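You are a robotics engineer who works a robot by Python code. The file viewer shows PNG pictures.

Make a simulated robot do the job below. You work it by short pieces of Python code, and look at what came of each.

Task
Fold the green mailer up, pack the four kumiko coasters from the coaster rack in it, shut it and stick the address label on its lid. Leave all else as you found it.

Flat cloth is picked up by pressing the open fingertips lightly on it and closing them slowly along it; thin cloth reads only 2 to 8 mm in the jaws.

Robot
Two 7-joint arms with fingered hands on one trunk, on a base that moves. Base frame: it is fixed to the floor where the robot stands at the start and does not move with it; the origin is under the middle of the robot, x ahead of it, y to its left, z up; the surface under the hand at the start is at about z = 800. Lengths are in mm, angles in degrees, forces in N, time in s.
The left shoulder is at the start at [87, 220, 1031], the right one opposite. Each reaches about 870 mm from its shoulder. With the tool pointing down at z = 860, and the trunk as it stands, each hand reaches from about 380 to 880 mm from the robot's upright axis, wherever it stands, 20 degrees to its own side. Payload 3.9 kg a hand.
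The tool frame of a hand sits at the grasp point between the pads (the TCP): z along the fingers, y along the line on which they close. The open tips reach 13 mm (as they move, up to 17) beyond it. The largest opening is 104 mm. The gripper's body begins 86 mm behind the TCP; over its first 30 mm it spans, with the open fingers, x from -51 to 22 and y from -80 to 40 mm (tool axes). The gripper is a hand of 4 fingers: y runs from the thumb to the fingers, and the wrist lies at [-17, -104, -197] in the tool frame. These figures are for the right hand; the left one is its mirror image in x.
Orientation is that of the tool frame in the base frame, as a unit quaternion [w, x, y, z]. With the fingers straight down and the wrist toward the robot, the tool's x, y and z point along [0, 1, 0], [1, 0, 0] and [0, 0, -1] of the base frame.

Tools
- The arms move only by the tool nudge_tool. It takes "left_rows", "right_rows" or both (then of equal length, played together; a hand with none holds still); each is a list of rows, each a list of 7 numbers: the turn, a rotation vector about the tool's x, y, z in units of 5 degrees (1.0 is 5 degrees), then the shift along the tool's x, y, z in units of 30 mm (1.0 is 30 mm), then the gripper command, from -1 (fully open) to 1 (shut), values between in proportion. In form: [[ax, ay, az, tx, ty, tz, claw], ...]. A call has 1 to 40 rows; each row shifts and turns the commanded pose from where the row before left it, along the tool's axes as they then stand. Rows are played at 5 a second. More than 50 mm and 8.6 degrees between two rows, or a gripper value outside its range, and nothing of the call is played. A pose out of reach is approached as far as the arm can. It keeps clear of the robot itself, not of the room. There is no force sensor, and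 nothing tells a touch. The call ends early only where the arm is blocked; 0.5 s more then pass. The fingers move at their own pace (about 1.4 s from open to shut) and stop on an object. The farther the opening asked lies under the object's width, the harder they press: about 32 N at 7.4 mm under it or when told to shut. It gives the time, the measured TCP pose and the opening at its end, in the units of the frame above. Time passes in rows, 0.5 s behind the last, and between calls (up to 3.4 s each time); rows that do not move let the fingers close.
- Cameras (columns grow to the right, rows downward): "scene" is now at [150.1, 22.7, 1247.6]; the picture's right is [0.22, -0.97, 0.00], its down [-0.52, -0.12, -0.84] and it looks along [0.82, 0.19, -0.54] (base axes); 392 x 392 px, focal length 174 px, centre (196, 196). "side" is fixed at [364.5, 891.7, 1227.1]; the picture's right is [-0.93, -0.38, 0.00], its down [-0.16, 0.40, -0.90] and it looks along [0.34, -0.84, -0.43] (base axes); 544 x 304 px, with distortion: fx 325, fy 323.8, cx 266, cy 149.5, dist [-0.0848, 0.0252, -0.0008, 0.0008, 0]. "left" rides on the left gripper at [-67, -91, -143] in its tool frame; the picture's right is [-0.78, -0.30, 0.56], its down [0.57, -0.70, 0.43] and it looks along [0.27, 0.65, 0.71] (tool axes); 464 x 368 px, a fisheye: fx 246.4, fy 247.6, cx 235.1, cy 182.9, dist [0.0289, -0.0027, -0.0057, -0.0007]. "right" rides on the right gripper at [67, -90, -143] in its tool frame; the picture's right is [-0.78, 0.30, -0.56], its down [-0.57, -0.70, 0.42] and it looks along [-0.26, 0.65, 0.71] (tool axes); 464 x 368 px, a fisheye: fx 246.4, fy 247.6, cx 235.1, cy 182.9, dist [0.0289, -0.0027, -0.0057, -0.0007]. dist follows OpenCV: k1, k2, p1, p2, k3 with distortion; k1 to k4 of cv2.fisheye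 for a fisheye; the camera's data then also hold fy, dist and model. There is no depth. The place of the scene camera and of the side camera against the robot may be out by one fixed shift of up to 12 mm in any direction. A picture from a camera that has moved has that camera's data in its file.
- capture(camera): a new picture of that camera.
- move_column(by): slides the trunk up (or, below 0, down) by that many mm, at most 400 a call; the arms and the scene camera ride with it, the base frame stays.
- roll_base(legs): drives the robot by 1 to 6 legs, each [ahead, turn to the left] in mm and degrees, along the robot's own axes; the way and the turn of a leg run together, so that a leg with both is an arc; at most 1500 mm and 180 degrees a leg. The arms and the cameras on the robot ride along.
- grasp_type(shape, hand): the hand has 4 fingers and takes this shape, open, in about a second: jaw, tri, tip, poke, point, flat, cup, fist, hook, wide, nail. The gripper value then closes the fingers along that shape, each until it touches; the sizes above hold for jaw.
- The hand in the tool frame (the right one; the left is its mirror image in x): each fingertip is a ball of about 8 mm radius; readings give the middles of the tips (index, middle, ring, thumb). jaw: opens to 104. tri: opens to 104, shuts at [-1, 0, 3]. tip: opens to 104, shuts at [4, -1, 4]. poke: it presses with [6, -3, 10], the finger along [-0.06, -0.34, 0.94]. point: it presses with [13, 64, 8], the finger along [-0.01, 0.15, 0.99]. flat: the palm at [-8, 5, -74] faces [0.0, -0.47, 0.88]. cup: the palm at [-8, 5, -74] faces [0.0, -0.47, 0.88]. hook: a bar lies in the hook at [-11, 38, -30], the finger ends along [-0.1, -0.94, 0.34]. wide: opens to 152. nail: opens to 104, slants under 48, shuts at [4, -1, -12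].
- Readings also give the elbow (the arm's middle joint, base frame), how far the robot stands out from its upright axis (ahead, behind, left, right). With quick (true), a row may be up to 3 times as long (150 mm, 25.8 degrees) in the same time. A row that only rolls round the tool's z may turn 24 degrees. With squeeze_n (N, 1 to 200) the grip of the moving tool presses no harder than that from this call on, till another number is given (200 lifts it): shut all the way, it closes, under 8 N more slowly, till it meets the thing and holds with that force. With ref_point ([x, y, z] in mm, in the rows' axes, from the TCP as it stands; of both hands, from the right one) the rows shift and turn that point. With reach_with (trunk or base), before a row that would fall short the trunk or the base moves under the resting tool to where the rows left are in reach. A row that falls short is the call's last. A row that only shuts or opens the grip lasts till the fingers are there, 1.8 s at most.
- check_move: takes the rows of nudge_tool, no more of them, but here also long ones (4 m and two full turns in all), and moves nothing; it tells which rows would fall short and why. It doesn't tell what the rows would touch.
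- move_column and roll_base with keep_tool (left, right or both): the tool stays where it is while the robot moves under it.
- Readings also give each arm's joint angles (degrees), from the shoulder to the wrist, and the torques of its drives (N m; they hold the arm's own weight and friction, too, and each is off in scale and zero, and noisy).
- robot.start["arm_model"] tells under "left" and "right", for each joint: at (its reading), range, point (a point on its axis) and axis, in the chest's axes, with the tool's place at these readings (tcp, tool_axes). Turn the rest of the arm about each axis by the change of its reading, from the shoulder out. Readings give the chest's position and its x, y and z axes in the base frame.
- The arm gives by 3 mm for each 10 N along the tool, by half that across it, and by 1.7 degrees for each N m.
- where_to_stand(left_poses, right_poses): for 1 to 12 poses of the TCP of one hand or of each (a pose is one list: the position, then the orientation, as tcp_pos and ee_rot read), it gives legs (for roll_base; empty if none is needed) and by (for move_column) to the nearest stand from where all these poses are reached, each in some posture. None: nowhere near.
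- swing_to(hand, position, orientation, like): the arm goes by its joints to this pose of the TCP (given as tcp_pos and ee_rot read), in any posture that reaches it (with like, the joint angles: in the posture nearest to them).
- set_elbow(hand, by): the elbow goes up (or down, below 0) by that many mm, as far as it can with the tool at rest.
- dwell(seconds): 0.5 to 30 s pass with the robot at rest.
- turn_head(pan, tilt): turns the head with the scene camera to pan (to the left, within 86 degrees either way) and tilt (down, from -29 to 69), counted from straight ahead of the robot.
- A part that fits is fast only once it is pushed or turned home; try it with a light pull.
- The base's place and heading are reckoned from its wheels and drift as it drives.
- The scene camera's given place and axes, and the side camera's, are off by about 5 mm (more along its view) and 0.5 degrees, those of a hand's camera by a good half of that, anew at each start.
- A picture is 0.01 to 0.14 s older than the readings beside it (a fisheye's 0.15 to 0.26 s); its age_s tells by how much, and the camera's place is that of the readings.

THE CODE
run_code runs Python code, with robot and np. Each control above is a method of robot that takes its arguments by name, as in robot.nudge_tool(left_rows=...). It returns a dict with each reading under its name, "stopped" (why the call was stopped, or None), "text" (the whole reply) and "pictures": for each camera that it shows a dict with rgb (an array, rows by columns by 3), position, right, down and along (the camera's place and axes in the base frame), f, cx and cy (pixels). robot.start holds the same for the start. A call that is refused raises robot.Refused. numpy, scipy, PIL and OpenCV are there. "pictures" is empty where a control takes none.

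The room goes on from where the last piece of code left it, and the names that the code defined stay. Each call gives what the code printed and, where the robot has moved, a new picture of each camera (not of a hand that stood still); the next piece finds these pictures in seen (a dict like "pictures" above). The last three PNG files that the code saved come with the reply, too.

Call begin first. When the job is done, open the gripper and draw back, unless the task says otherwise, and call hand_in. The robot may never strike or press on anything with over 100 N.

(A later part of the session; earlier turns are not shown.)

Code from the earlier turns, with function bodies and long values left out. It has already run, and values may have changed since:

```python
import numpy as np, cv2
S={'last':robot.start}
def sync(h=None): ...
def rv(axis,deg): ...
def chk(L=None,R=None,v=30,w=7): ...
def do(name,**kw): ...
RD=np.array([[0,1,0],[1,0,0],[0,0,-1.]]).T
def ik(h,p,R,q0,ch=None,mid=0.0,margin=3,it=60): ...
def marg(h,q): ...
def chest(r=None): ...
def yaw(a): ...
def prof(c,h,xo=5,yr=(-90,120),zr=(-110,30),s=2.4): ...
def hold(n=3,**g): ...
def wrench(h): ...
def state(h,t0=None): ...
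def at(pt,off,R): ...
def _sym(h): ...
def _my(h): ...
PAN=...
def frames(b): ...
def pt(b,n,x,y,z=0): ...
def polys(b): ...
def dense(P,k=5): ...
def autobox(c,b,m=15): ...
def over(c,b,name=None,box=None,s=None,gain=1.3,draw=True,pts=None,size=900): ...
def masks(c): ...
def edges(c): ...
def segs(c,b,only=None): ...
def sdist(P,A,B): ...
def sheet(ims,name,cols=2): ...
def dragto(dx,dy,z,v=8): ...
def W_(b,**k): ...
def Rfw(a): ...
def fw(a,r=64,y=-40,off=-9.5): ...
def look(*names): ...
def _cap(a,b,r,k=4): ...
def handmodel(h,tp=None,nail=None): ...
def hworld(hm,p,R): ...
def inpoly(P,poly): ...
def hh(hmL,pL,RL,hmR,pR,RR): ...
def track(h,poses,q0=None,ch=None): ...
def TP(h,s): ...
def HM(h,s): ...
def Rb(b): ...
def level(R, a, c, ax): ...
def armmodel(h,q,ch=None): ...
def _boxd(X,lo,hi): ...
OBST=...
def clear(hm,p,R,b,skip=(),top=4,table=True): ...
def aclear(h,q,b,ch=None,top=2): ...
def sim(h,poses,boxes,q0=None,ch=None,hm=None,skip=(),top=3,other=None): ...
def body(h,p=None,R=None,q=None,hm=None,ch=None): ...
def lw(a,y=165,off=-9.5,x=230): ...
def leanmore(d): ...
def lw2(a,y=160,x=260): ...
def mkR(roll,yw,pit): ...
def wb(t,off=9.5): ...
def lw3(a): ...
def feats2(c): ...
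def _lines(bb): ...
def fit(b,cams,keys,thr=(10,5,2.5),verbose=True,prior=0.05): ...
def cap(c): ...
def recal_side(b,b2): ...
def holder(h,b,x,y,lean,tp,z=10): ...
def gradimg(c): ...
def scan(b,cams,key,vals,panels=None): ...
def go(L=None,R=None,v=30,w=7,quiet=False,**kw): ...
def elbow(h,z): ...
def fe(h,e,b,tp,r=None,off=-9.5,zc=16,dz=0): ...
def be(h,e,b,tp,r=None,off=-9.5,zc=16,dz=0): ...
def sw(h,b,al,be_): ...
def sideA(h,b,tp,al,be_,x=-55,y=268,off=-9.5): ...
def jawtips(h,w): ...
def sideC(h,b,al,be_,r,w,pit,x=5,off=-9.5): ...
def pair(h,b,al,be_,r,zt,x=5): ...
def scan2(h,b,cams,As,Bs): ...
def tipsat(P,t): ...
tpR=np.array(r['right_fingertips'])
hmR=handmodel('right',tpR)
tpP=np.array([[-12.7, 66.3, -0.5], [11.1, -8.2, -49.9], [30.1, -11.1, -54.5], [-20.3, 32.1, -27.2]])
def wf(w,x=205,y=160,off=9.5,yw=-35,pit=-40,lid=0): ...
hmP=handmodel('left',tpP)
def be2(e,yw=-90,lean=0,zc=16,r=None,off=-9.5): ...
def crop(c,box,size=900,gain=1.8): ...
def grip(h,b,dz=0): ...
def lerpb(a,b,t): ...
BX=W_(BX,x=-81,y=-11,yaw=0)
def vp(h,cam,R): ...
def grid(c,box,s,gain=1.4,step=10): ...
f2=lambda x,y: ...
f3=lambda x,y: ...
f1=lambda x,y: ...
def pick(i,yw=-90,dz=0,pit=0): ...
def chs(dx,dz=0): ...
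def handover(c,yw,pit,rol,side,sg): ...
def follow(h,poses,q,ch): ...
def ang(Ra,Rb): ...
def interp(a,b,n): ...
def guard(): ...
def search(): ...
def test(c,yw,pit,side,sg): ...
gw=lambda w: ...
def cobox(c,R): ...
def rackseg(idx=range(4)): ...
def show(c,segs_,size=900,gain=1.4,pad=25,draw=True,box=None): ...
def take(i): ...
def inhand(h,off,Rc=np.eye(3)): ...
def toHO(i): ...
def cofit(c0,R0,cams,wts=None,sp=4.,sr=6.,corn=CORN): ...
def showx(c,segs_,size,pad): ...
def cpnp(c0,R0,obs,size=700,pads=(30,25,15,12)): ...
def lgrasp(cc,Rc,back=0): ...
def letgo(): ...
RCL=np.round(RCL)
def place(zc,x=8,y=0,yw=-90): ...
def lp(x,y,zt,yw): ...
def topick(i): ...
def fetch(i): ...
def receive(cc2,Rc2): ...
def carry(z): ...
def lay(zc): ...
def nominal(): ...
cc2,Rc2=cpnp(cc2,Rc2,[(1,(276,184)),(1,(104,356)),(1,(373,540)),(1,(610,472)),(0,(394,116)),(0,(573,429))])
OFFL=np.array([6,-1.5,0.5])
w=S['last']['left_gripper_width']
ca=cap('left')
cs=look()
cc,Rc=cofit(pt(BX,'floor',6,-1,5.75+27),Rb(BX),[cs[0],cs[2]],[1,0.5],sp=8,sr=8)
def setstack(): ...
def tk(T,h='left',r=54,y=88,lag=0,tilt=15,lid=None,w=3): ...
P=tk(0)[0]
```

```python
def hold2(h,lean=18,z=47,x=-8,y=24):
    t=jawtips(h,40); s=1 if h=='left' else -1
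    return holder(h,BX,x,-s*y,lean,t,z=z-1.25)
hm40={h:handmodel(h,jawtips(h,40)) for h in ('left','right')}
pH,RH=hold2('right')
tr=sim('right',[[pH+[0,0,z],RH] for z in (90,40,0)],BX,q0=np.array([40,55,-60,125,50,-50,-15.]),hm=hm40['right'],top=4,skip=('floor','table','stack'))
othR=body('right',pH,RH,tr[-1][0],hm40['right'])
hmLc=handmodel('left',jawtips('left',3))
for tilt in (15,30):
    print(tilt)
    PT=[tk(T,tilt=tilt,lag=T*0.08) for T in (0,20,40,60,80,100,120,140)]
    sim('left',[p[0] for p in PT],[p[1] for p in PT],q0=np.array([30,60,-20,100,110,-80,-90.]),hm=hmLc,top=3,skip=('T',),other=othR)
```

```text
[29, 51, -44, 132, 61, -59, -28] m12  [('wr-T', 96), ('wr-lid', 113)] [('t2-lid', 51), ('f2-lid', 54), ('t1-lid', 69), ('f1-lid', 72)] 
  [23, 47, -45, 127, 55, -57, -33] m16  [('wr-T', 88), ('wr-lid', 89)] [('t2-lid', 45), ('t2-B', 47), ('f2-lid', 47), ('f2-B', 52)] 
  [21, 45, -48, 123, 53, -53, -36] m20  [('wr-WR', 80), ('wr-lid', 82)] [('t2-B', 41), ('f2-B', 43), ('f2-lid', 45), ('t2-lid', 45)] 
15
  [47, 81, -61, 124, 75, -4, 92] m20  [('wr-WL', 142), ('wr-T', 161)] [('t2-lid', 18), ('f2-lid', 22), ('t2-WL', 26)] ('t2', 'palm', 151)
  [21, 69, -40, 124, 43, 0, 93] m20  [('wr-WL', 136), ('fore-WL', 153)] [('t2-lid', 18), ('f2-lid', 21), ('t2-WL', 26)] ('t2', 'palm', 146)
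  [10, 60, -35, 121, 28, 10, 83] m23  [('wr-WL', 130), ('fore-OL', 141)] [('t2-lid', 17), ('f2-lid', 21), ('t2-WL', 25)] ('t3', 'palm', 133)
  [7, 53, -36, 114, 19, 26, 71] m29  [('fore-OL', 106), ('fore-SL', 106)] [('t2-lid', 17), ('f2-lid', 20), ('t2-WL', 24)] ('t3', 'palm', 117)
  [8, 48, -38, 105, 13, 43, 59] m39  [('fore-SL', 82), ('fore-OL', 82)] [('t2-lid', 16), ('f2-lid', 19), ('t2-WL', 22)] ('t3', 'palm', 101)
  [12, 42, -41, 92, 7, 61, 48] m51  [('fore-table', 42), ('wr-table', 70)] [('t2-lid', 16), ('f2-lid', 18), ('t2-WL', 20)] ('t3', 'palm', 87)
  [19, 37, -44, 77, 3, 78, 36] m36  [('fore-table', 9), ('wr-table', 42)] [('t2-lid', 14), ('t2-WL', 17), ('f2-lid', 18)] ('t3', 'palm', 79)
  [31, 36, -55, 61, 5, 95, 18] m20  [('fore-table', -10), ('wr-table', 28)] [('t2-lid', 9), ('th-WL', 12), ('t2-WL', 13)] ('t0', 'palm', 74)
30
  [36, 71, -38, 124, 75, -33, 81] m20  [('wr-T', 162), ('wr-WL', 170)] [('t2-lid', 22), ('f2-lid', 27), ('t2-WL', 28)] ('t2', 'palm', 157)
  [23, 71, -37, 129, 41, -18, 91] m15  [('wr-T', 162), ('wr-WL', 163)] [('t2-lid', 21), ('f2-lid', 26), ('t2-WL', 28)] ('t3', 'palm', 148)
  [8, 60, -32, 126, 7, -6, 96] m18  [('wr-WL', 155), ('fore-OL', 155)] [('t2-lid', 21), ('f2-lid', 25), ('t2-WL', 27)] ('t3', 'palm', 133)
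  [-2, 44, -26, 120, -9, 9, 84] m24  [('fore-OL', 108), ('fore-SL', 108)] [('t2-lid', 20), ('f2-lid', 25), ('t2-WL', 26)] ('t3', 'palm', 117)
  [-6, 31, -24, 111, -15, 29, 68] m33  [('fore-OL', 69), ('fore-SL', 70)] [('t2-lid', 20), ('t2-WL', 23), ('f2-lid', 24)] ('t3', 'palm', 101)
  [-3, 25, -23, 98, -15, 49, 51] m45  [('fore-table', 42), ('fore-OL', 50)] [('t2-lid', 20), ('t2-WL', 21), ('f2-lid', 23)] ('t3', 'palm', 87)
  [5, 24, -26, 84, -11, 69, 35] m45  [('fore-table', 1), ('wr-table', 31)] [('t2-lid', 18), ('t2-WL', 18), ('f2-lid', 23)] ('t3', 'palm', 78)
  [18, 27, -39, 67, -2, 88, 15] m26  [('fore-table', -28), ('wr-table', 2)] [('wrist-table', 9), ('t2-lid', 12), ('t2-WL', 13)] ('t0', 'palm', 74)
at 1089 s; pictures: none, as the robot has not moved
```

```python
def tk(T,h='left',r=58,y=65,frac=0.7,amax=70,tilt=35,lid=None,off=0,ref=(0,0,3.5)):
    s=1 if h=='left' else -1
    bb=W_(BX,T=T) if lid is None else W_(BX,T=T,lid=lid)
    a=bb['B']+bb['lid']-90+min(T*frac,amax)
    R=Rb(BX)@rv([0,1,0],-a)@rv([1,0,0],-s*tilt)@RD
    return [at(pt(bb,'T',305.6+r,s*y,off),ref,R),R],bb
def search2():
    out=[]
    for h in ('left',):
      for dx,dz in [(0,0),(-100,0),(-100,120),(0,120),(-100,-120),(0,-120)]:
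        c_=(chest()[0]+[dx,0,dz],chest()[1])
        for tilt in (0,30,55):
          for q0 in ([30,60,-20,110,80,-50,20],[0,30,0,110,0,-40,60],[40,90,-60,110,-60,50,120],[0,80,0,110,140,-40,-60]):
            q=np.array(q0,float); m=99;j6=99; ok=True; Q=[]
            for T in (0,20,40,60,80,100,120,145):
                P,bb=tk(T,h,tilt=tilt); q,e1,e2,_=ik(h,*P,q,c_,mid=0.05 if T==0 else 0)
                if e1>1 or e2>1: ok=False;break
                m=min(m,marg(h,q)); j6=min(j6,abs(q[5])); Q.append(q)
            if ok: out.append((round(min(m,j6)),h,dx,dz,tilt,round(m),round(j6),Q[0].round().astype(int).tolist(),Q[-1].round().astype(int).tolist(),round(np.abs(np.diff(Q,axis=0)).max())))
    out.sort(key=lambda r:-r[0])
    for r in out[:20]: print(*r)
search2()
```

```text
36 left -100 120 0 36 70 [65, 35, -61, 86, 47, -78, 61] [38, 33, -83, 77, -64, -72, 129] 25
30 left -100 120 0 30 62 [57, 27, -47, 84, 36, -85, 53] [27, 30, -68, 76, -76, -64, 126] 25
24 left -100 0 0 24 77 [78, 40, -59, 87, 60, -85, 60] [49, 44, -85, 100, -50, -77, 117] 24
23 left -100 0 0 23 76 [82, 42, -65, 88, 64, -82, 62] [54, 45, -91, 100, -46, -81, 121] 24
22 left -100 0 0 22 73 [87, 45, -73, 89, 70, -77, 64] [61, 46, -98, 101, -42, -84, 124] 25
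20 left -100 120 0 20 46 [105, 40, -115, 89, 80, -46, 79] [66, 30, -121, 81, -33, -91, 145] 33
18 left -100 -120 30 18 31 [89, 58, -64, 92, 90, -63, 67] [31, 55, -49, 109, -63, -31, 134] 33
17 left 0 120 0 17 83 [57, 44, -60, 112, 43, -86, 72] [34, 39, -91, 93, -66, -86, 124] 25
16 left 0 120 0 16 81 [62, 48, -66, 112, 47, -82, 76] [39, 39, -97, 93, -61, -89, 126] 25
16 left -100 -120 0 16 75 [101, 45, -72, 81, 81, -84, 58] [75, 55, -97, 116, -28, -85, 118] 25
16 left -100 -120 0 16 77 [99, 44, -69, 81, 79, -86, 57] [72, 55, -94, 116, -30, -84, 116] 25
16 left -100 -120 0 16 74 [102, 45, -74, 81, 83, -83, 58] [77, 55, -100, 116, -27, -85, 119] 25
15 left -100 -120 30 18 15 [76, 49, -43, 91, 77, -76, 66] [15, 32, -30, 109, -54, -15, 101] 33
14 left -100 0 30 14 28 [83, 60, -76, 97, 83, -48, 72] [23, 46, -48, 94, -96, -30, 158] 41
14 left -100 -120 30 18 14 [72, 44, -36, 90, 71, -82, 64] [12, 25, -27, 110, -44, -14, 84] 29
13 left 0 120 55 16 13 [106, 62, -127, 115, 139, 13, 40] [69, 41, -130, 97, 101, 88, 0] 18
9 left -100 120 55 39 9 [32, 28, -22, 91, 60, -54, 51] [31, 38, -69, 74, 54, 50, 21] 32
9 left 0 120 30 9 26 [93, 67, -111, 118, 48, -26, 111] [29, 50, -80, 90, -93, -60, 163] 37
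9 left 0 120 55 20 9 [15, 32, -21, 115, 52, -57, 59] [8, 40, -54, 93, 37, 43, 19] 24
8 left 0 0 55 15 8 [69, 80, -75, 125, 68, -21, 98] [-9, 12, -17, 100, -43, 34, 80] 41
at 1089 s; pictures: none, as the robot has not moved
```

```python
ch=(chest()[0]+[-100,0,100],chest()[1])
pH,RH=hold2('right',x=-8,y=10)
tr=sim('right',[[pH+[0,0,z],RH] for z in (90,0)],BX,q0=np.array([40,55,-60,125,50,-50,-15.]),ch=ch,hm=hm40['right'],top=3,skip=('floor','table','stack'))
othR=body('right',pH,RH,tr[-1][0],hm40['right'],ch)
PT=[tk(T,tilt=0,y=68,amax=68) for T in (0,20,40,60,80,100,120,145)]
sim('left',[p[0] for p in PT],[p[1] for p in PT],q0=np.array([60,35,-55,90,45,-80,60.]),ch=ch,hm=handmodel('left',jawtips('left',10)),top=3,skip=('T',),other=othR)
def wg(h,W,hh_=52,r=None,off=-9.0,lid=None,yw=None,pit=-20):
    s=1 if h=='left' else -1; n='WL' if s>0 else 'WR'; tp=tpP*[s,1,1]
    bb=W_(BX,**{n:W}); 
    if lid is not None: bb['lid']=lid
    r=r or 47; yw=yw if yw is not None else np.interp(W,[0,60,130],[102,92,68])
    R=Rb(BX)@yaw(-s*yw)@rv([0,1,0],pit)@RD
    return [at(pt(bb,n,156.3+hh_,s*(110.5+r),off),tp[0],R),R,-1],bb
BX0=dict(BX); BX=W_(BX,T=105)
PW=[wg('left',W) for W in (-25,0,30,60,90,110,130)]
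print('wing')
sim('left',[p[0] for p in PW],[p[1] for p in PW],q0=np.array([40,45,-35,80,100,-75,-70.]),ch=ch,hm=hmP,top=4,skip=(('t0','WL'),),other=othR)
BX=BX0
```

```text
[45, 49, -62, 103, 75, -40, -44] m40  [('wr-T', 100), ('wr-lid', 115)] [('t2-lid', 51), ('f2-lid', 54), ('t1-lid', 69)] 
  [39, 41, -64, 91, 75, -35, -54] m53  [('wr-WR', 82), ('wr-lid', 87)] [('t2-B', 41), ('f2-B', 43), ('th-SR', 44)] 
  [70, 39, -66, 88, 53, -76, 63] m38  [('wr-T', 164), ('fore-T', 173)] [('t0-lid', 50), ('t1-lid', 50), ('t3-lid', 51)] ('t3', 'palm', 160)
  [66, 46, -71, 103, 35, -72, 78] m40  [('wr-T', 163), ('fore-T', 173)] [('t0-lid', 48), ('t1-lid', 48), ('t2-lid', 52)] ('cam', 'fore', 139)
  [56, 48, -72, 111, 10, -72, 87] m33  [('wr-T', 162), ('fore-T', 173)] [('t0-lid', 47), ('t1-lid', 47), ('t2-lid', 50)] ('cam', 'fore', 93)
  [42, 44, -69, 111, -18, -71, 91] m33  [('wr-T', 162), ('fore-T', 172)] [('t0-lid', 46), ('t1-lid', 46), ('t2-lid', 49)] ('cam', 'fore', 53)
  [29, 38, -64, 103, -46, -64, 98] m40  [('fore-F', 132), ('fore-OL', 135)] [('t0-lid', 44), ('t1-lid', 44), ('t2-lid', 48)] ('cam', 'fore', 32)
  [21, 33, -60, 92, -72, -60, 111] m51  [('fore-F', 81), ('fore-FL', 82)] [('t0-lid', 43), ('t1-lid', 43), ('t2-lid', 46)] ('cam', 'fore', 42)
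  [19, 29, -56, 88, -77, -56, 114] m52  [('fore-F', 65), ('fore-FL', 67)] [('t0-lid', 36), ('t1-lid', 36), ('t2-lid', 39)] ('cam', 'fore', 50)
  [19, 27, -55, 81, -81, -54, 118] m49  [('fore-F', 44), ('fore-FL', 45)] [('t0-lid', 19), ('t1-lid', 19), ('t2-lid', 22)] ('th', 'palm', 46)
wing
  [66, 21, -22, 11, 90, -95, -110] m9 UNREACH 88 4 [('wr-WL', 158), ('fore-WL', 166)] [('f0-WL', -10), ('t3-WL', 11), ('th-WL', 18), ('f1-WL', 22)] ('t0', 'f2', 138)
  [65, 22, -21, 11, 90, -96, -111] m9 UNREACH 73 3 [('wr-WL', 157), ('fore-WL', 165)] [('f0-WL', -4), ('t3-WL', 14), ('th-WL', 23), ('palm-WL', 29)] ('t0', 'f2', 135)
  [64, 22, -18, 11, 90, -93, -110] m9 UNREACH 36 1 [('wr-WL', 166), ('fore-WL', 169)] [('f0-WL', -1), ('t3-WL', 23), ('th-WL', 31), ('palm-WL', 38)] ('t0', 'f2', 123)
  [65, 22, -32, 8, 107, -87, -110] m5  [('fore-WL', 181), ('wr-WL', 184)] [('f0-WL', 0), ('t3-WL', 32), ('t0-lid', 39), ('f0-lid', 40)] ('t0', 'f2', 104)
  [25, -20, -126, 5, 161, -112, -153] m3 UNREACH 629 96 [('fore-table', 133), ('wr-table', 147)] [('f0-WL', 1), ('t0-lid', 39), ('t3-WL', 39), ('f0-lid', 40)] ('t0', 'f2', 82)
  [-63, -20, -123, 5, -26, -84, -169] m3 UNREACH 986 144 [('upper-F', 588), ('upper-FL', 590)] [('f0-WL', 1), ('f0-T', 33), ('t0-lid', 38), ('f2-WL', 38)] ('t0', 'f2', 67)
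  [87, 46, -129, 67, -142, -39, -124] m18  [('wr-T', 164), ('fore-lid', 168)] [('f0-WL', 2), ('f0-T', 26), ('f2-lid', 27), ('f2-WL', 27)] ('t0', 'f2', 56)
at 1089 s; pictures: none, as the robot has not moved
```

```python
ch=(chest()[0]+[-45,0,70],chest()[1])
pH,RH=hold2('right',lean=14,x=-8,y=10)
tr=sim('right',[[pH+[0,0,z],RH] for z in (90,0)],BX,q0=np.array([40,55,-60,125,50,-50,-15.]),ch=ch,hm=hm40['right'],top=3,skip=('floor','table','stack'))
othR=body('right',pH,RH,tr[-1][0],hm40['right'],ch)
PT=[tk(T,tilt=0,y=70,amax=64) for T in (0,20,40,60,80,100,120,145)]
sim('left',[p[0] for p in PT],[p[1] for p in PT],q0=np.array([60,35,-55,90,45,-80,60.]),ch=ch,hm=handmodel('left',jawtips('left',10)),top=3,skip=('T',),other=othR)
def wg(h,W,hh_=54,r=47,off=-9.0,lid=None,yw=None,pit=-20,b=None):
    s=1 if h=='left' else -1; n='WL' if s>0 else 'WR'; tp=tpP*[s,1,1]
    bb=W_(b or BX,**{n:W}); 
    if lid is not None: bb['lid']=lid
    yw=yw if yw is not None else np.interp(W,[0,60,130],[97,88,68])
    R=Rb(BX)@yaw(-s*yw)@rv([0,1,0],pit)@RD
    return [at(pt(bb,n,156.3+hh_,s*(110.5+r),off),tp[0],R),R,-1],bb
PW=[wg('left',W,b=W_(BX,T=105)) for W in (-25,0,30,60,90,110,130)]
print('wing')
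sim('left',[p[0] for p in PW],[p[1] for p in PW],q0=np.array([40,45,-35,80,100,-75,-70.]),ch=ch,hm=hmP,top=4,skip=(('t0','WL'),),other=othR)
```

```text
[42, 55, -60, 116, 72, -44, -34] m27  [('wr-T', 88), ('wr-lid', 107)] [('t2-lid', 50), ('f2-lid', 52), ('t1-lid', 68)] 
  [36, 48, -63, 105, 68, -39, -41] m38  [('wr-WR', 69), ('wr-lid', 73)] [('t2-B', 40), ('f2-B', 42), ('f2-lid', 44)] 
  [75, 49, -70, 104, 58, -78, 73] m36  [('wr-T', 164), ('fore-T', 174)] [('t0-lid', 50), ('t1-lid', 50), ('t3-lid', 51)] ('t3', 'palm', 158)
  [72, 55, -76, 118, 39, -75, 86] m25  [('wr-T', 163), ('fore-T', 174)] [('t0-lid', 48), ('t1-lid', 48), ('t2-lid', 52)] ('cam', 'fore', 144)
  [61, 55, -76, 125, 13, -79, 93] m19  [('wr-T', 162), ('fore-T', 173)] [('t0-lid', 47), ('t1-lid', 47), ('t2-lid', 50)] ('cam', 'fore', 100)
  [42, 49, -70, 124, -17, -79, 90] m20  [('wr-T', 162), ('fore-T', 172)] [('t0-lid', 46), ('t1-lid', 46), ('t2-lid', 49)] ('cam', 'fore', 62)
  [25, 42, -65, 116, -47, -71, 92] m27  [('fore-F', 132), ('fore-OL', 135)] [('t0-lid', 44), ('t1-lid', 44), ('t2-lid', 48)] ('cam', 'fore', 42)
  [16, 37, -60, 109, -66, -63, 99] m35  [('fore-F', 91), ('fore-FL', 94)] [('t0-lid', 42), ('t1-lid', 42), ('t2-lid', 45)] ('cam', 'fore', 45)
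  [11, 33, -56, 104, -71, -58, 101] m39  [('fore-F', 74), ('fore-FL', 77)] [('t0-lid', 35), ('t1-lid', 35), ('f1-lid', 37)] ('cam', 'fore', 50)
  [11, 30, -53, 99, -75, -55, 104] m45  [('fore-F', 51), ('fore-FL', 53)] [('t0-lid', 18), ('t1-lid', 18), ('f1-lid', 21)] ('th', 'palm', 50)
wing
  [65, 22, -17, 11, 90, -94, -108] m9 UNREACH 15 0 [('wr-WL', 160), ('fore-WL', 162)] [('f0-WL', -10), ('t3-WL', 11), ('th-WL', 18), ('f1-WL', 21)] ('t0', 'f2', 137)
  [66, 26, -51, 11, 124, -92, -110] m8  [('fore-WL', 165), ('wr-WL', 167)] [('f0-WL', -5), ('t3-WL', 13), ('th-WL', 21), ('palm-WL', 28)] ('t0', 'f2', 133)
  [-52, -20, -144, 5, 151, -112, -169] m3 UNREACH 1116 121 [('upper-F', 512), ('upper-FL', 514)] [('f0-WL', -1), ('t3-WL', 21), ('th-WL', 29), ('palm-WL', 37)] ('t0', 'f2', 122)
  [-61, -1, -41, 106, 2, -89, -169] m3 UNREACH 672 88 [('wr-table', 280), ('wr-F', 305)] [('f0-WL', 0), ('t3-WL', 31), ('t0-lid', 39), ('th-WL', 39)] ('t0', 'f2', 104)
  [17, 30, -8, 92, 84, -79, -65] m35  [('fore-WL', 186), ('fore-T', 186)] [('f0-WL', 1), ('t0-lid', 39), ('t3-WL', 39), ('f0-T', 39)] ('t0', 'f2', 83)
  [14, 34, -13, 99, 84, -69, -58] m45  [('fore-T', 174), ('wr-T', 179)] [('f0-WL', 1), ('f0-T', 31), ('t0-lid', 38), ('f2-WL', 39)] ('t0', 'f2', 68)
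  [12, 35, -17, 103, 79, -61, -50] m40  [('fore-T', 161), ('wr-T', 163)] [('f0-WL', 2), ('f0-T', 25), ('f2-lid', 27), ('f2-WL', 27)] ('t0', 'f2', 57)
at 1089 s; pictures: none, as the robot has not moved
```

```python
r=do('move_column',by=120); sync(); print(chest()[0])
P0,bb=tk(0,tilt=0,y=70,r=60)
pre=[P0[0]-P0[1][:,2]*45,P0[1],gw(30)]
Lp=[[np.array([-110,60,320.]),yaw(-50)@RD,gw(30)],[np.array([-50,70,355.]),yaw(-15)@RD,gw(30)],pre]
pH,RH=hold2('right',lean=14,x=-8,y=10)
Rp=[[np.array([-110,-260,260.]),yaw(45)@rv([0,1,0],10)@RD,gw(40)],[pH+[0,-60,130],RH,gw(40)],[pH+[0,0,40],RH,gw(40)]]
sim('left',Lp,BX,hm=handmodel('left',jawtips('left',30))); sim('right',Rp,BX,hm=hm40['right'])
chk(L=Lp); chk(R=Rp)
```

```text
[-543.98303419    3.07077989  536.4       ]
  [17, 25, -26, 140, 37, -98, 7] m4  [('wr-T', 247), ('elbow-table', 269)] [('f2-T', 88), ('t2-T', 94), ('f1-T', 103)] 
  [42, 49, -43, 136, 39, -92, 59] m8  [('wr-T', 262), ('fore-T', 275)] [('t1-T', 67), ('f1-T', 67), ('t2-T', 68)] 
  [75, 54, -73, 114, 58, -79, 79] m29  [('wr-T', 204), ('fore-T', 208)] [('t0-T', 31), ('t1-T', 31), ('t3-T', 33)] 
  [-3, 63, -4, 135, 67, -77, -3] m8  [('wr-T', 277), ('fore-T', 285)] [('f2-WR', 108), ('f1-WR', 112), ('t2-WR', 117)] 
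  [13, 50, -34, 125, 67, -60, -47] m19  [('wr-T', 130), ('wr-WR', 153)] [('t2-lid', 55), ('f2-lid', 58), ('f2-T', 67)] 
  [16, 39, -47, 112, 55, -51, -47] m32  [('wr-T', 81), ('wr-lid', 82)] [('t0-stack', 40), ('t3-stack', 40), ('t2-lid', 43)] 
every row is in reach
left fingertips at the last pose, as now bent (base frame): [[647.0, 265.0, 1126.0], [643.0, 288.0, 1125.0], [639.0, 311.0, 1129.0], [528.0, 253.0, 1144.0]]
right hand would fall short: row 19 (row 19: the arm would meet the other arm; short by 15.0 mm and 0.0 degrees; the last pose is in reach with the trunk moved by 50.0 mm; with reach_with the robot looks for a place from which the rows are in reach)
right fingertips at the last pose, as now bent (base frame): [[481.0, 175.0, 887.0], [500.0, 179.0, 892.0], [518.0, 183.0, 900.0], [498.0, 136.0, 887.0]]
at 1095 s; pictures: scene, right, left, side
```

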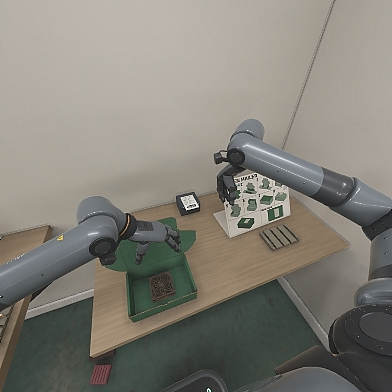

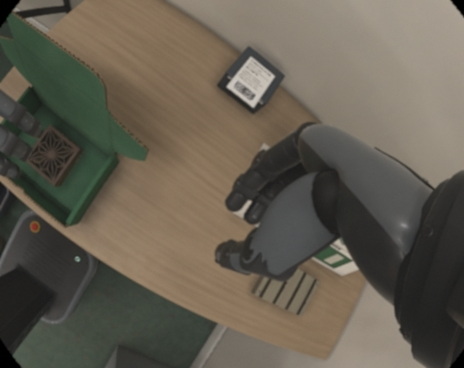

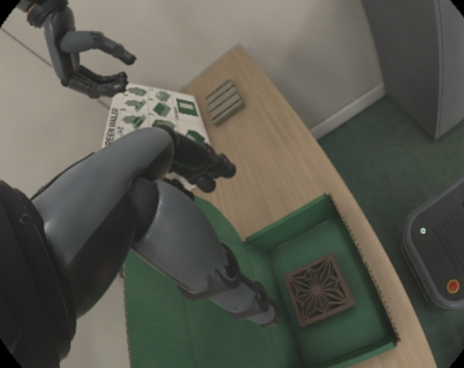

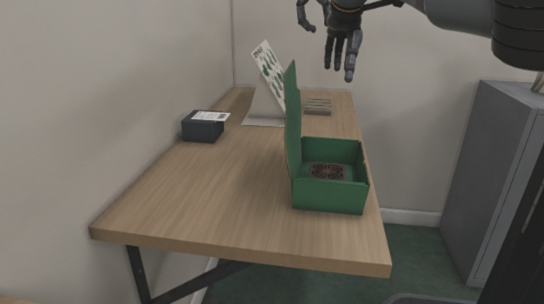

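```python
Lp=[[np.array([-70,0,345.]),yaw(-78)@RD,gw(30)],[np.array([0,45,355.]),yaw(-35)@rv([0,1,0],5)@RD,gw(30)],pre]
go(L=Lp,v=20,w=6)
Rp=[[np.array([-70,-270,240.]),yaw(45)@rv([0,1,0],10)@RD,gw(40)],[pH+[0,-60,130],RH,gw(40)],[pH+[0,0,60],RH,gw(40)],[pH+[0,0,12],RH,gw(40)]]
go(R=Rp,v=20,w=6)
tR0=state('right')
go(R=[[pH+[0,0,-5],RH,gw(40)]],v=4); state('right',tR0)
do('turn_head',pan=0,tilt=42)
cs=look()
b=fit(BX,cs[2:]+cs[:1],['lid','T'])
sheet([over(c,BX,gain=1.5,size=800) for c in cs],'a.png',2)
```

```text
left p [ 35.2  57.9 336.5] err [ 0.6 -1.1  0.8] rot 0.3 w 29.5 q [60, 45, -56, 112, 48, -90, 70]
right p [-80.7 -28.6  64.3] err [0.1 0.6 1. ] rot 0.2 w 37.9 q [20, 42, -55, 108, 56, -43, -45]
right cmd [-80.9 -29.2  63.3] err [0.1 0.6 1. ] tipz [60.  64.9 74.5 59.6] 
right p [-82.1 -27.4  52.3] err [-1.3  1.8  6. ] rot 0.6 w 39.2 q [20, 41, -56, 105, 57, -41, -47]
right cmd [-80.9 -29.2  46.3] err [-1.3  1.8  6. ] tipz [49.5 53.3 62.9 47.4] F [  1.4   1.8 -11. ]
{'lid': -3.9, 'T': 0.5} n [267, 229, 504] cost 147
at 1110 s; pictures: scene, right, left, side, a.png
```

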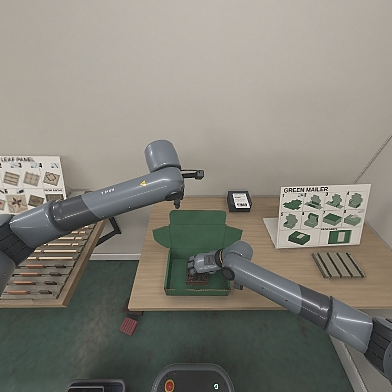

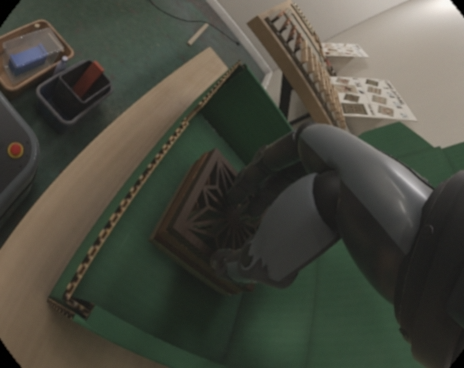

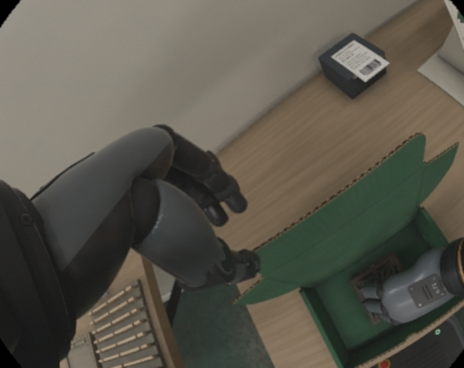

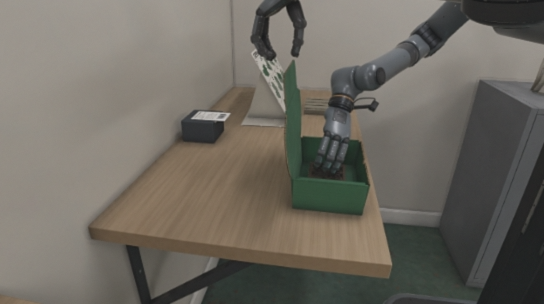

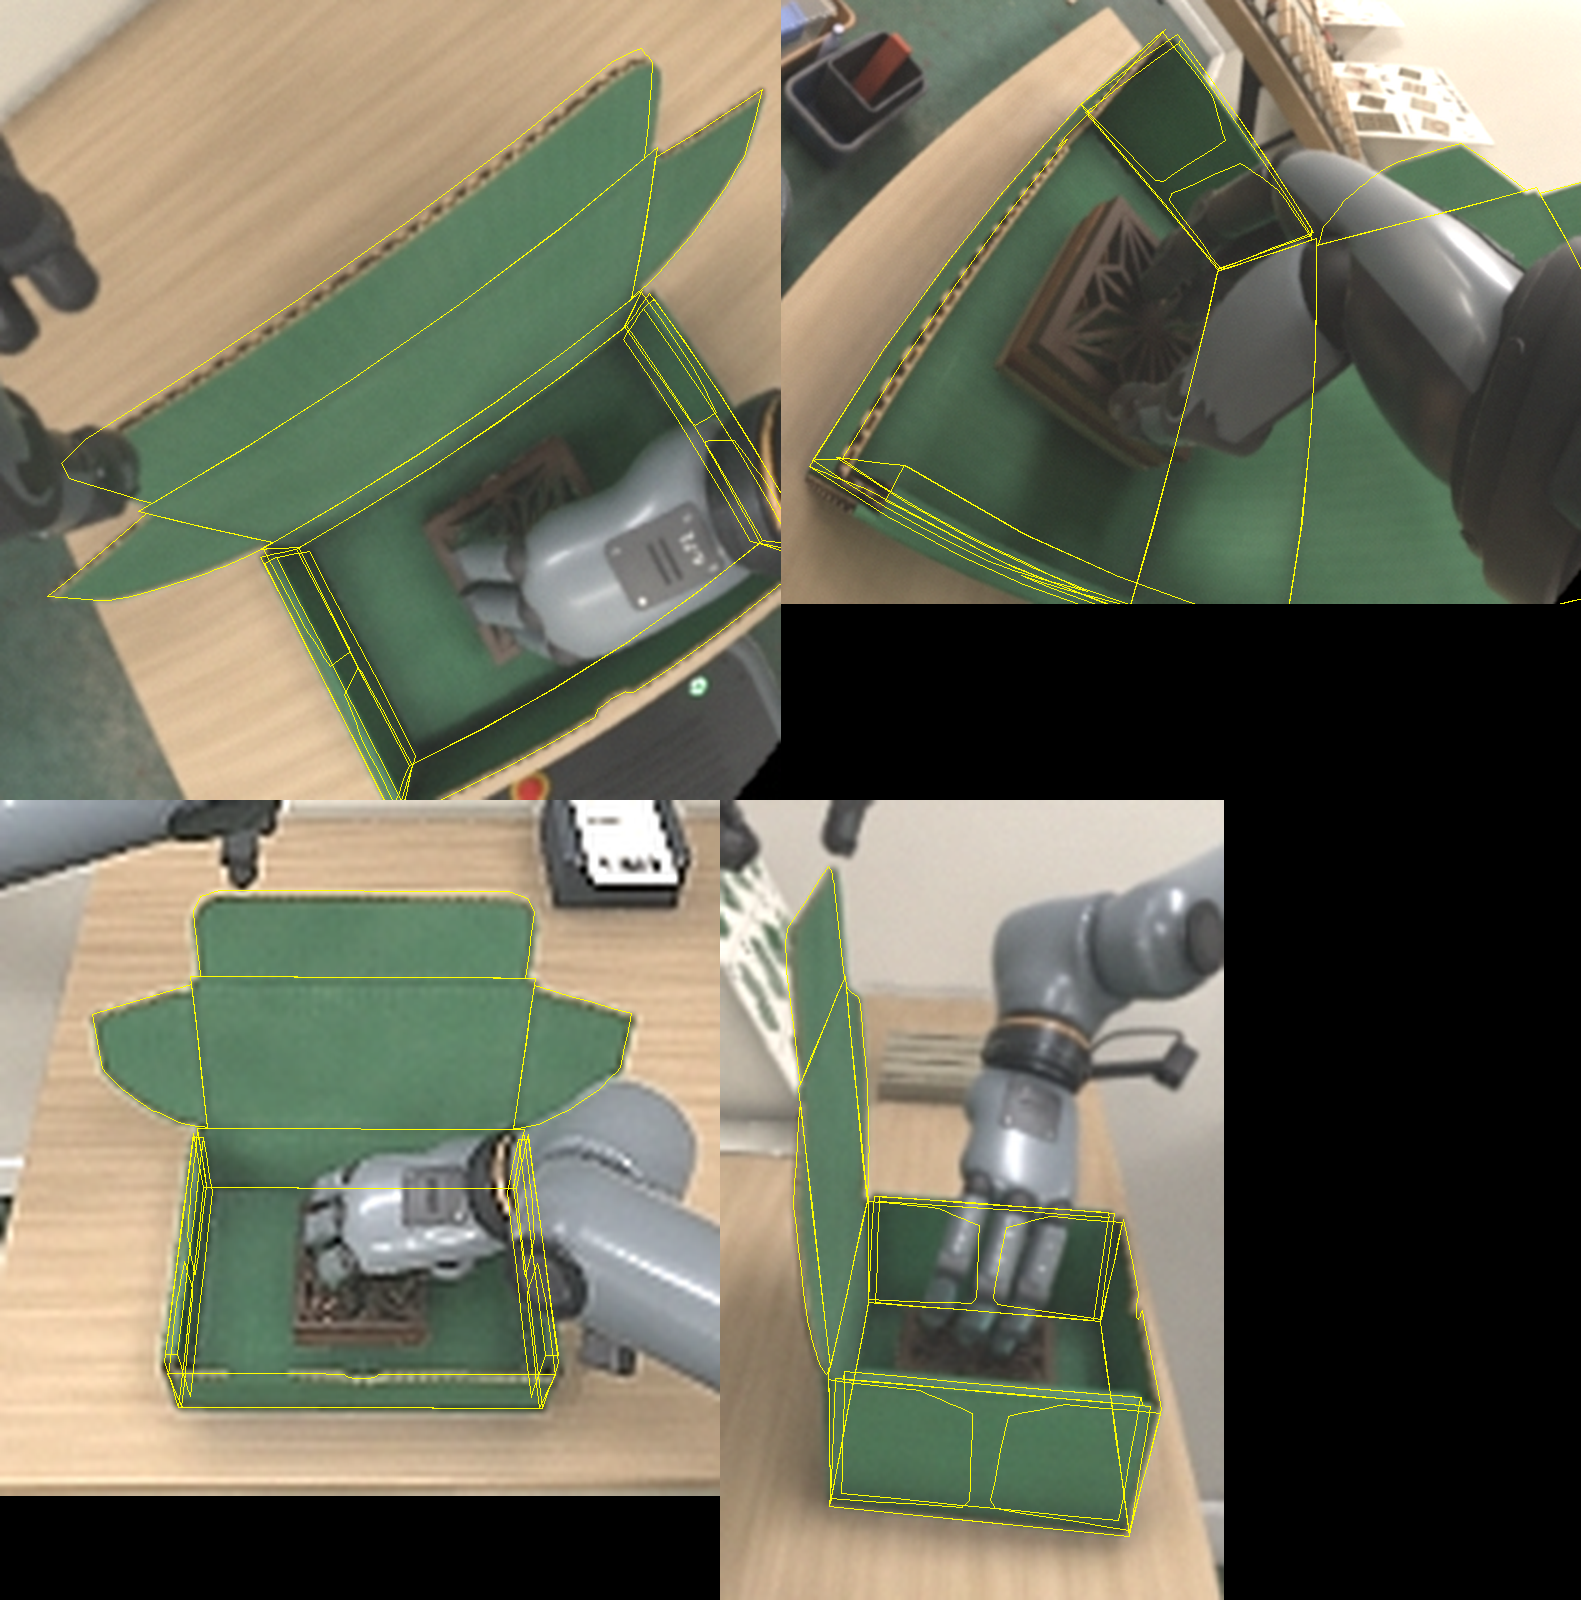

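```python
BX=W_(BX,lid=-4.3,T=0)
kw=dict(tilt=0,y=70,r=59,amax=64)
go(L=[tk(0,**kw)[0]+[gw(30)]],v=8)
hold(5,left=1.0,squeeze_n=25)
tL0=state('left')
go(L=[tk(T,**kw)[0]+[1] for T in range(8,57,8)],v=5,w=4)
state('left',tL0); state('right',tR0); print(S['last']['left_fingertips'])
cs=look()
b=fit(W_(BX,T=50),cs[2:],['lid','T'],thr=(14,7,3))
sheet([over(c,b,gain=1.5,size=800) for c in cs],'a.png',2)
```

```text
left p [ 24.9  59.3 289.7] err [-0.9  0.3 -0.7] rot 0.5 w 29.5 q [55, 45, -59, 113, 42, -86, 72]
left w 0.3 [[-6.8, 5.5, 4.1], [11.1, 6.2, 2.6], [30.0, 4.6, 1.4], [-0.5, -8.4, 2.0]]
left cmd [ 25.8  59.  290.4] err [-0.5 -0.1 -1.1] tipz [284.5 286.  287.5 288.3] 
left p [-29.8  59.3 280.7] err [-1.6  0.3 10.6] rot 0.8 w 0.3 q [40, 51, -78, 127, -22, -83, 96]
left cmd [-28.2  59.  270.1] err [-1.6  0.3 10.6] tipz [280.4 280.9 283.7 275. ] F [ -9.5   0.1 -15.5]
right cmd [-80.9 -29.2  46.3] err [0.2 2.4 6. ] tipz [48.9 53.3 63.  48.1] F [-1.1  0.4 -8.5]
[[-6.9, 6.0, 4.2], [11.6, 6.1, 3.7], [30.1, 6.1, 0.4], [0.8, -6.8, 2.4]]
{'lid': 1.6, 'T': 40.7} n [145, 177] cost 36
at 1118 s; pictures: scene, left, side, a.png
```

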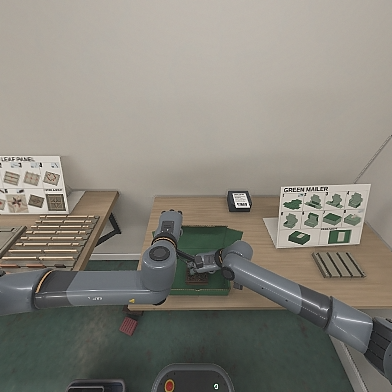

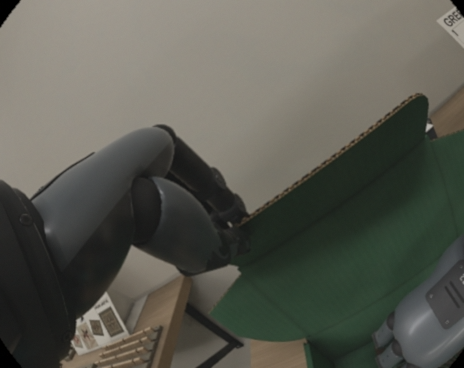

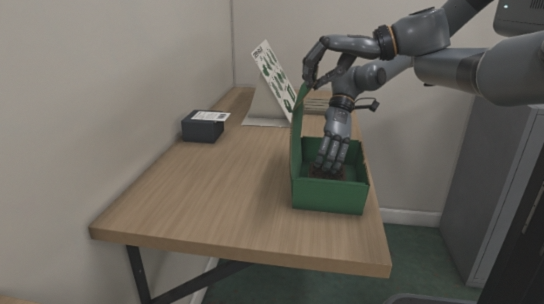

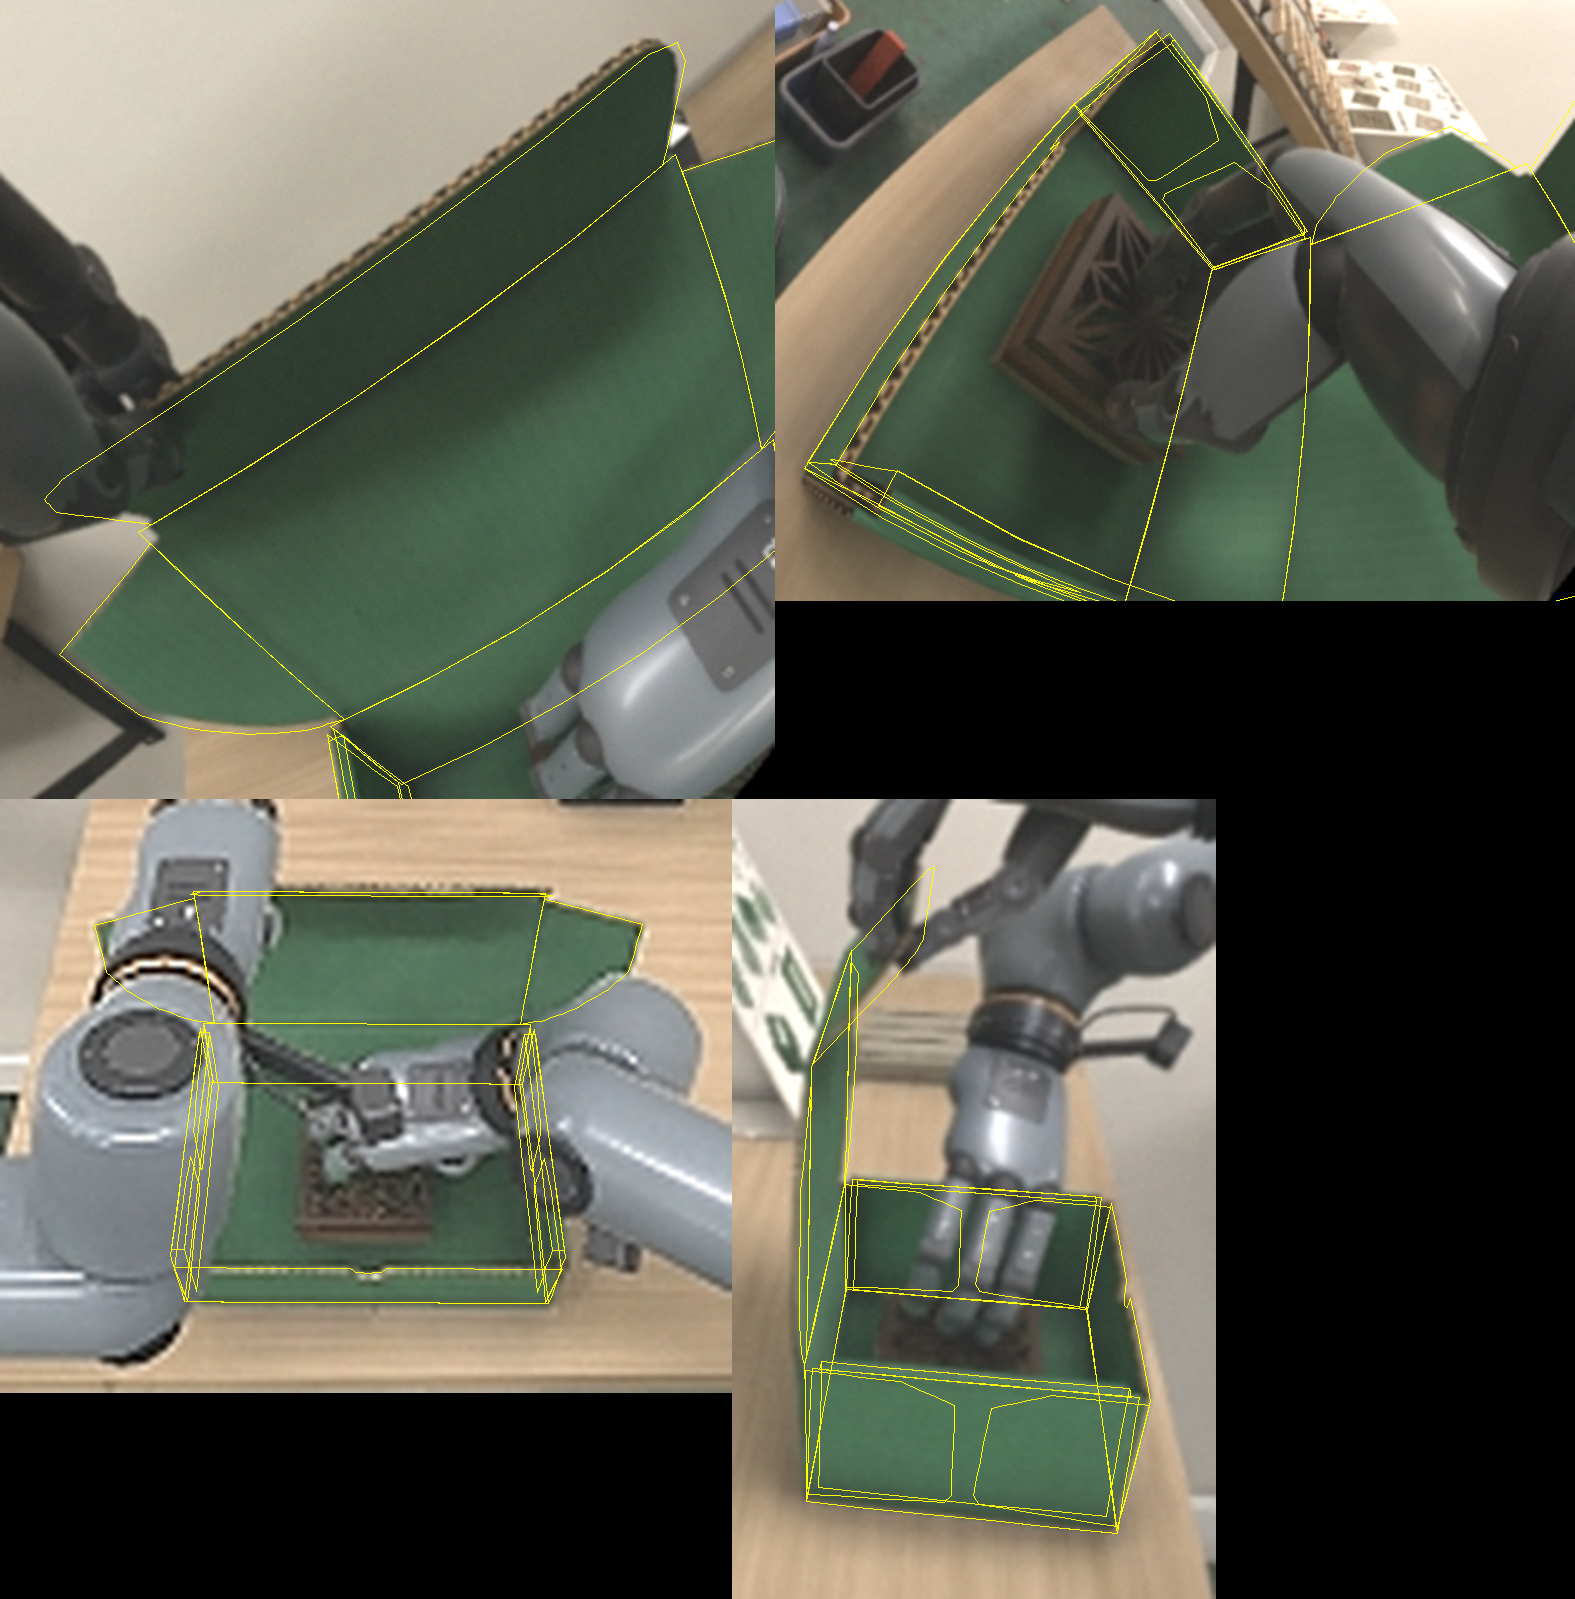

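```python
go(L=[tk(T,**kw)[0]+[1] for T in range(64,113,8)],v=5,w=4)
state('left',tL0); state('right',tR0); print(S['last']['left_fingertips'])
cs=look()
b=fit(W_(BX,T=100,lid=0),cs[1:],['lid','T'],thr=(14,7,3))
sheet([over(c,b,gain=1.5,size=800) for c in cs],'a.png',2)
```

```text
left p [-42.7  57.7 225.8] err [-1.  -1.3 10.8] rot 2.4 w 0.3 q [35, 44, -91, 105, -62, -86, 118]
left cmd [-41.7  59.  215. ] err [-1.  -1.3 10.8] tipz [228.9 232.6 230.6 214.3] F [-12.   -0.9 -19.1]
right cmd [-80.9 -29.2  46.3] err [-0.3  2.4  6. ] tipz [48.9 53.4 63.1 48.1] F [ 0.8  1.1 -9.7]
[[-7.7, 6.1, 4.1], [10.8, 9.4, 2.6], [29.9, 5.5, 0.0], [1.3, -11.3, 3.4]]
{'lid': -5.1, 'T': 99.5} n [286, 154, 219] cost 161
at 1122 s; pictures: scene, left, side, a.png
```

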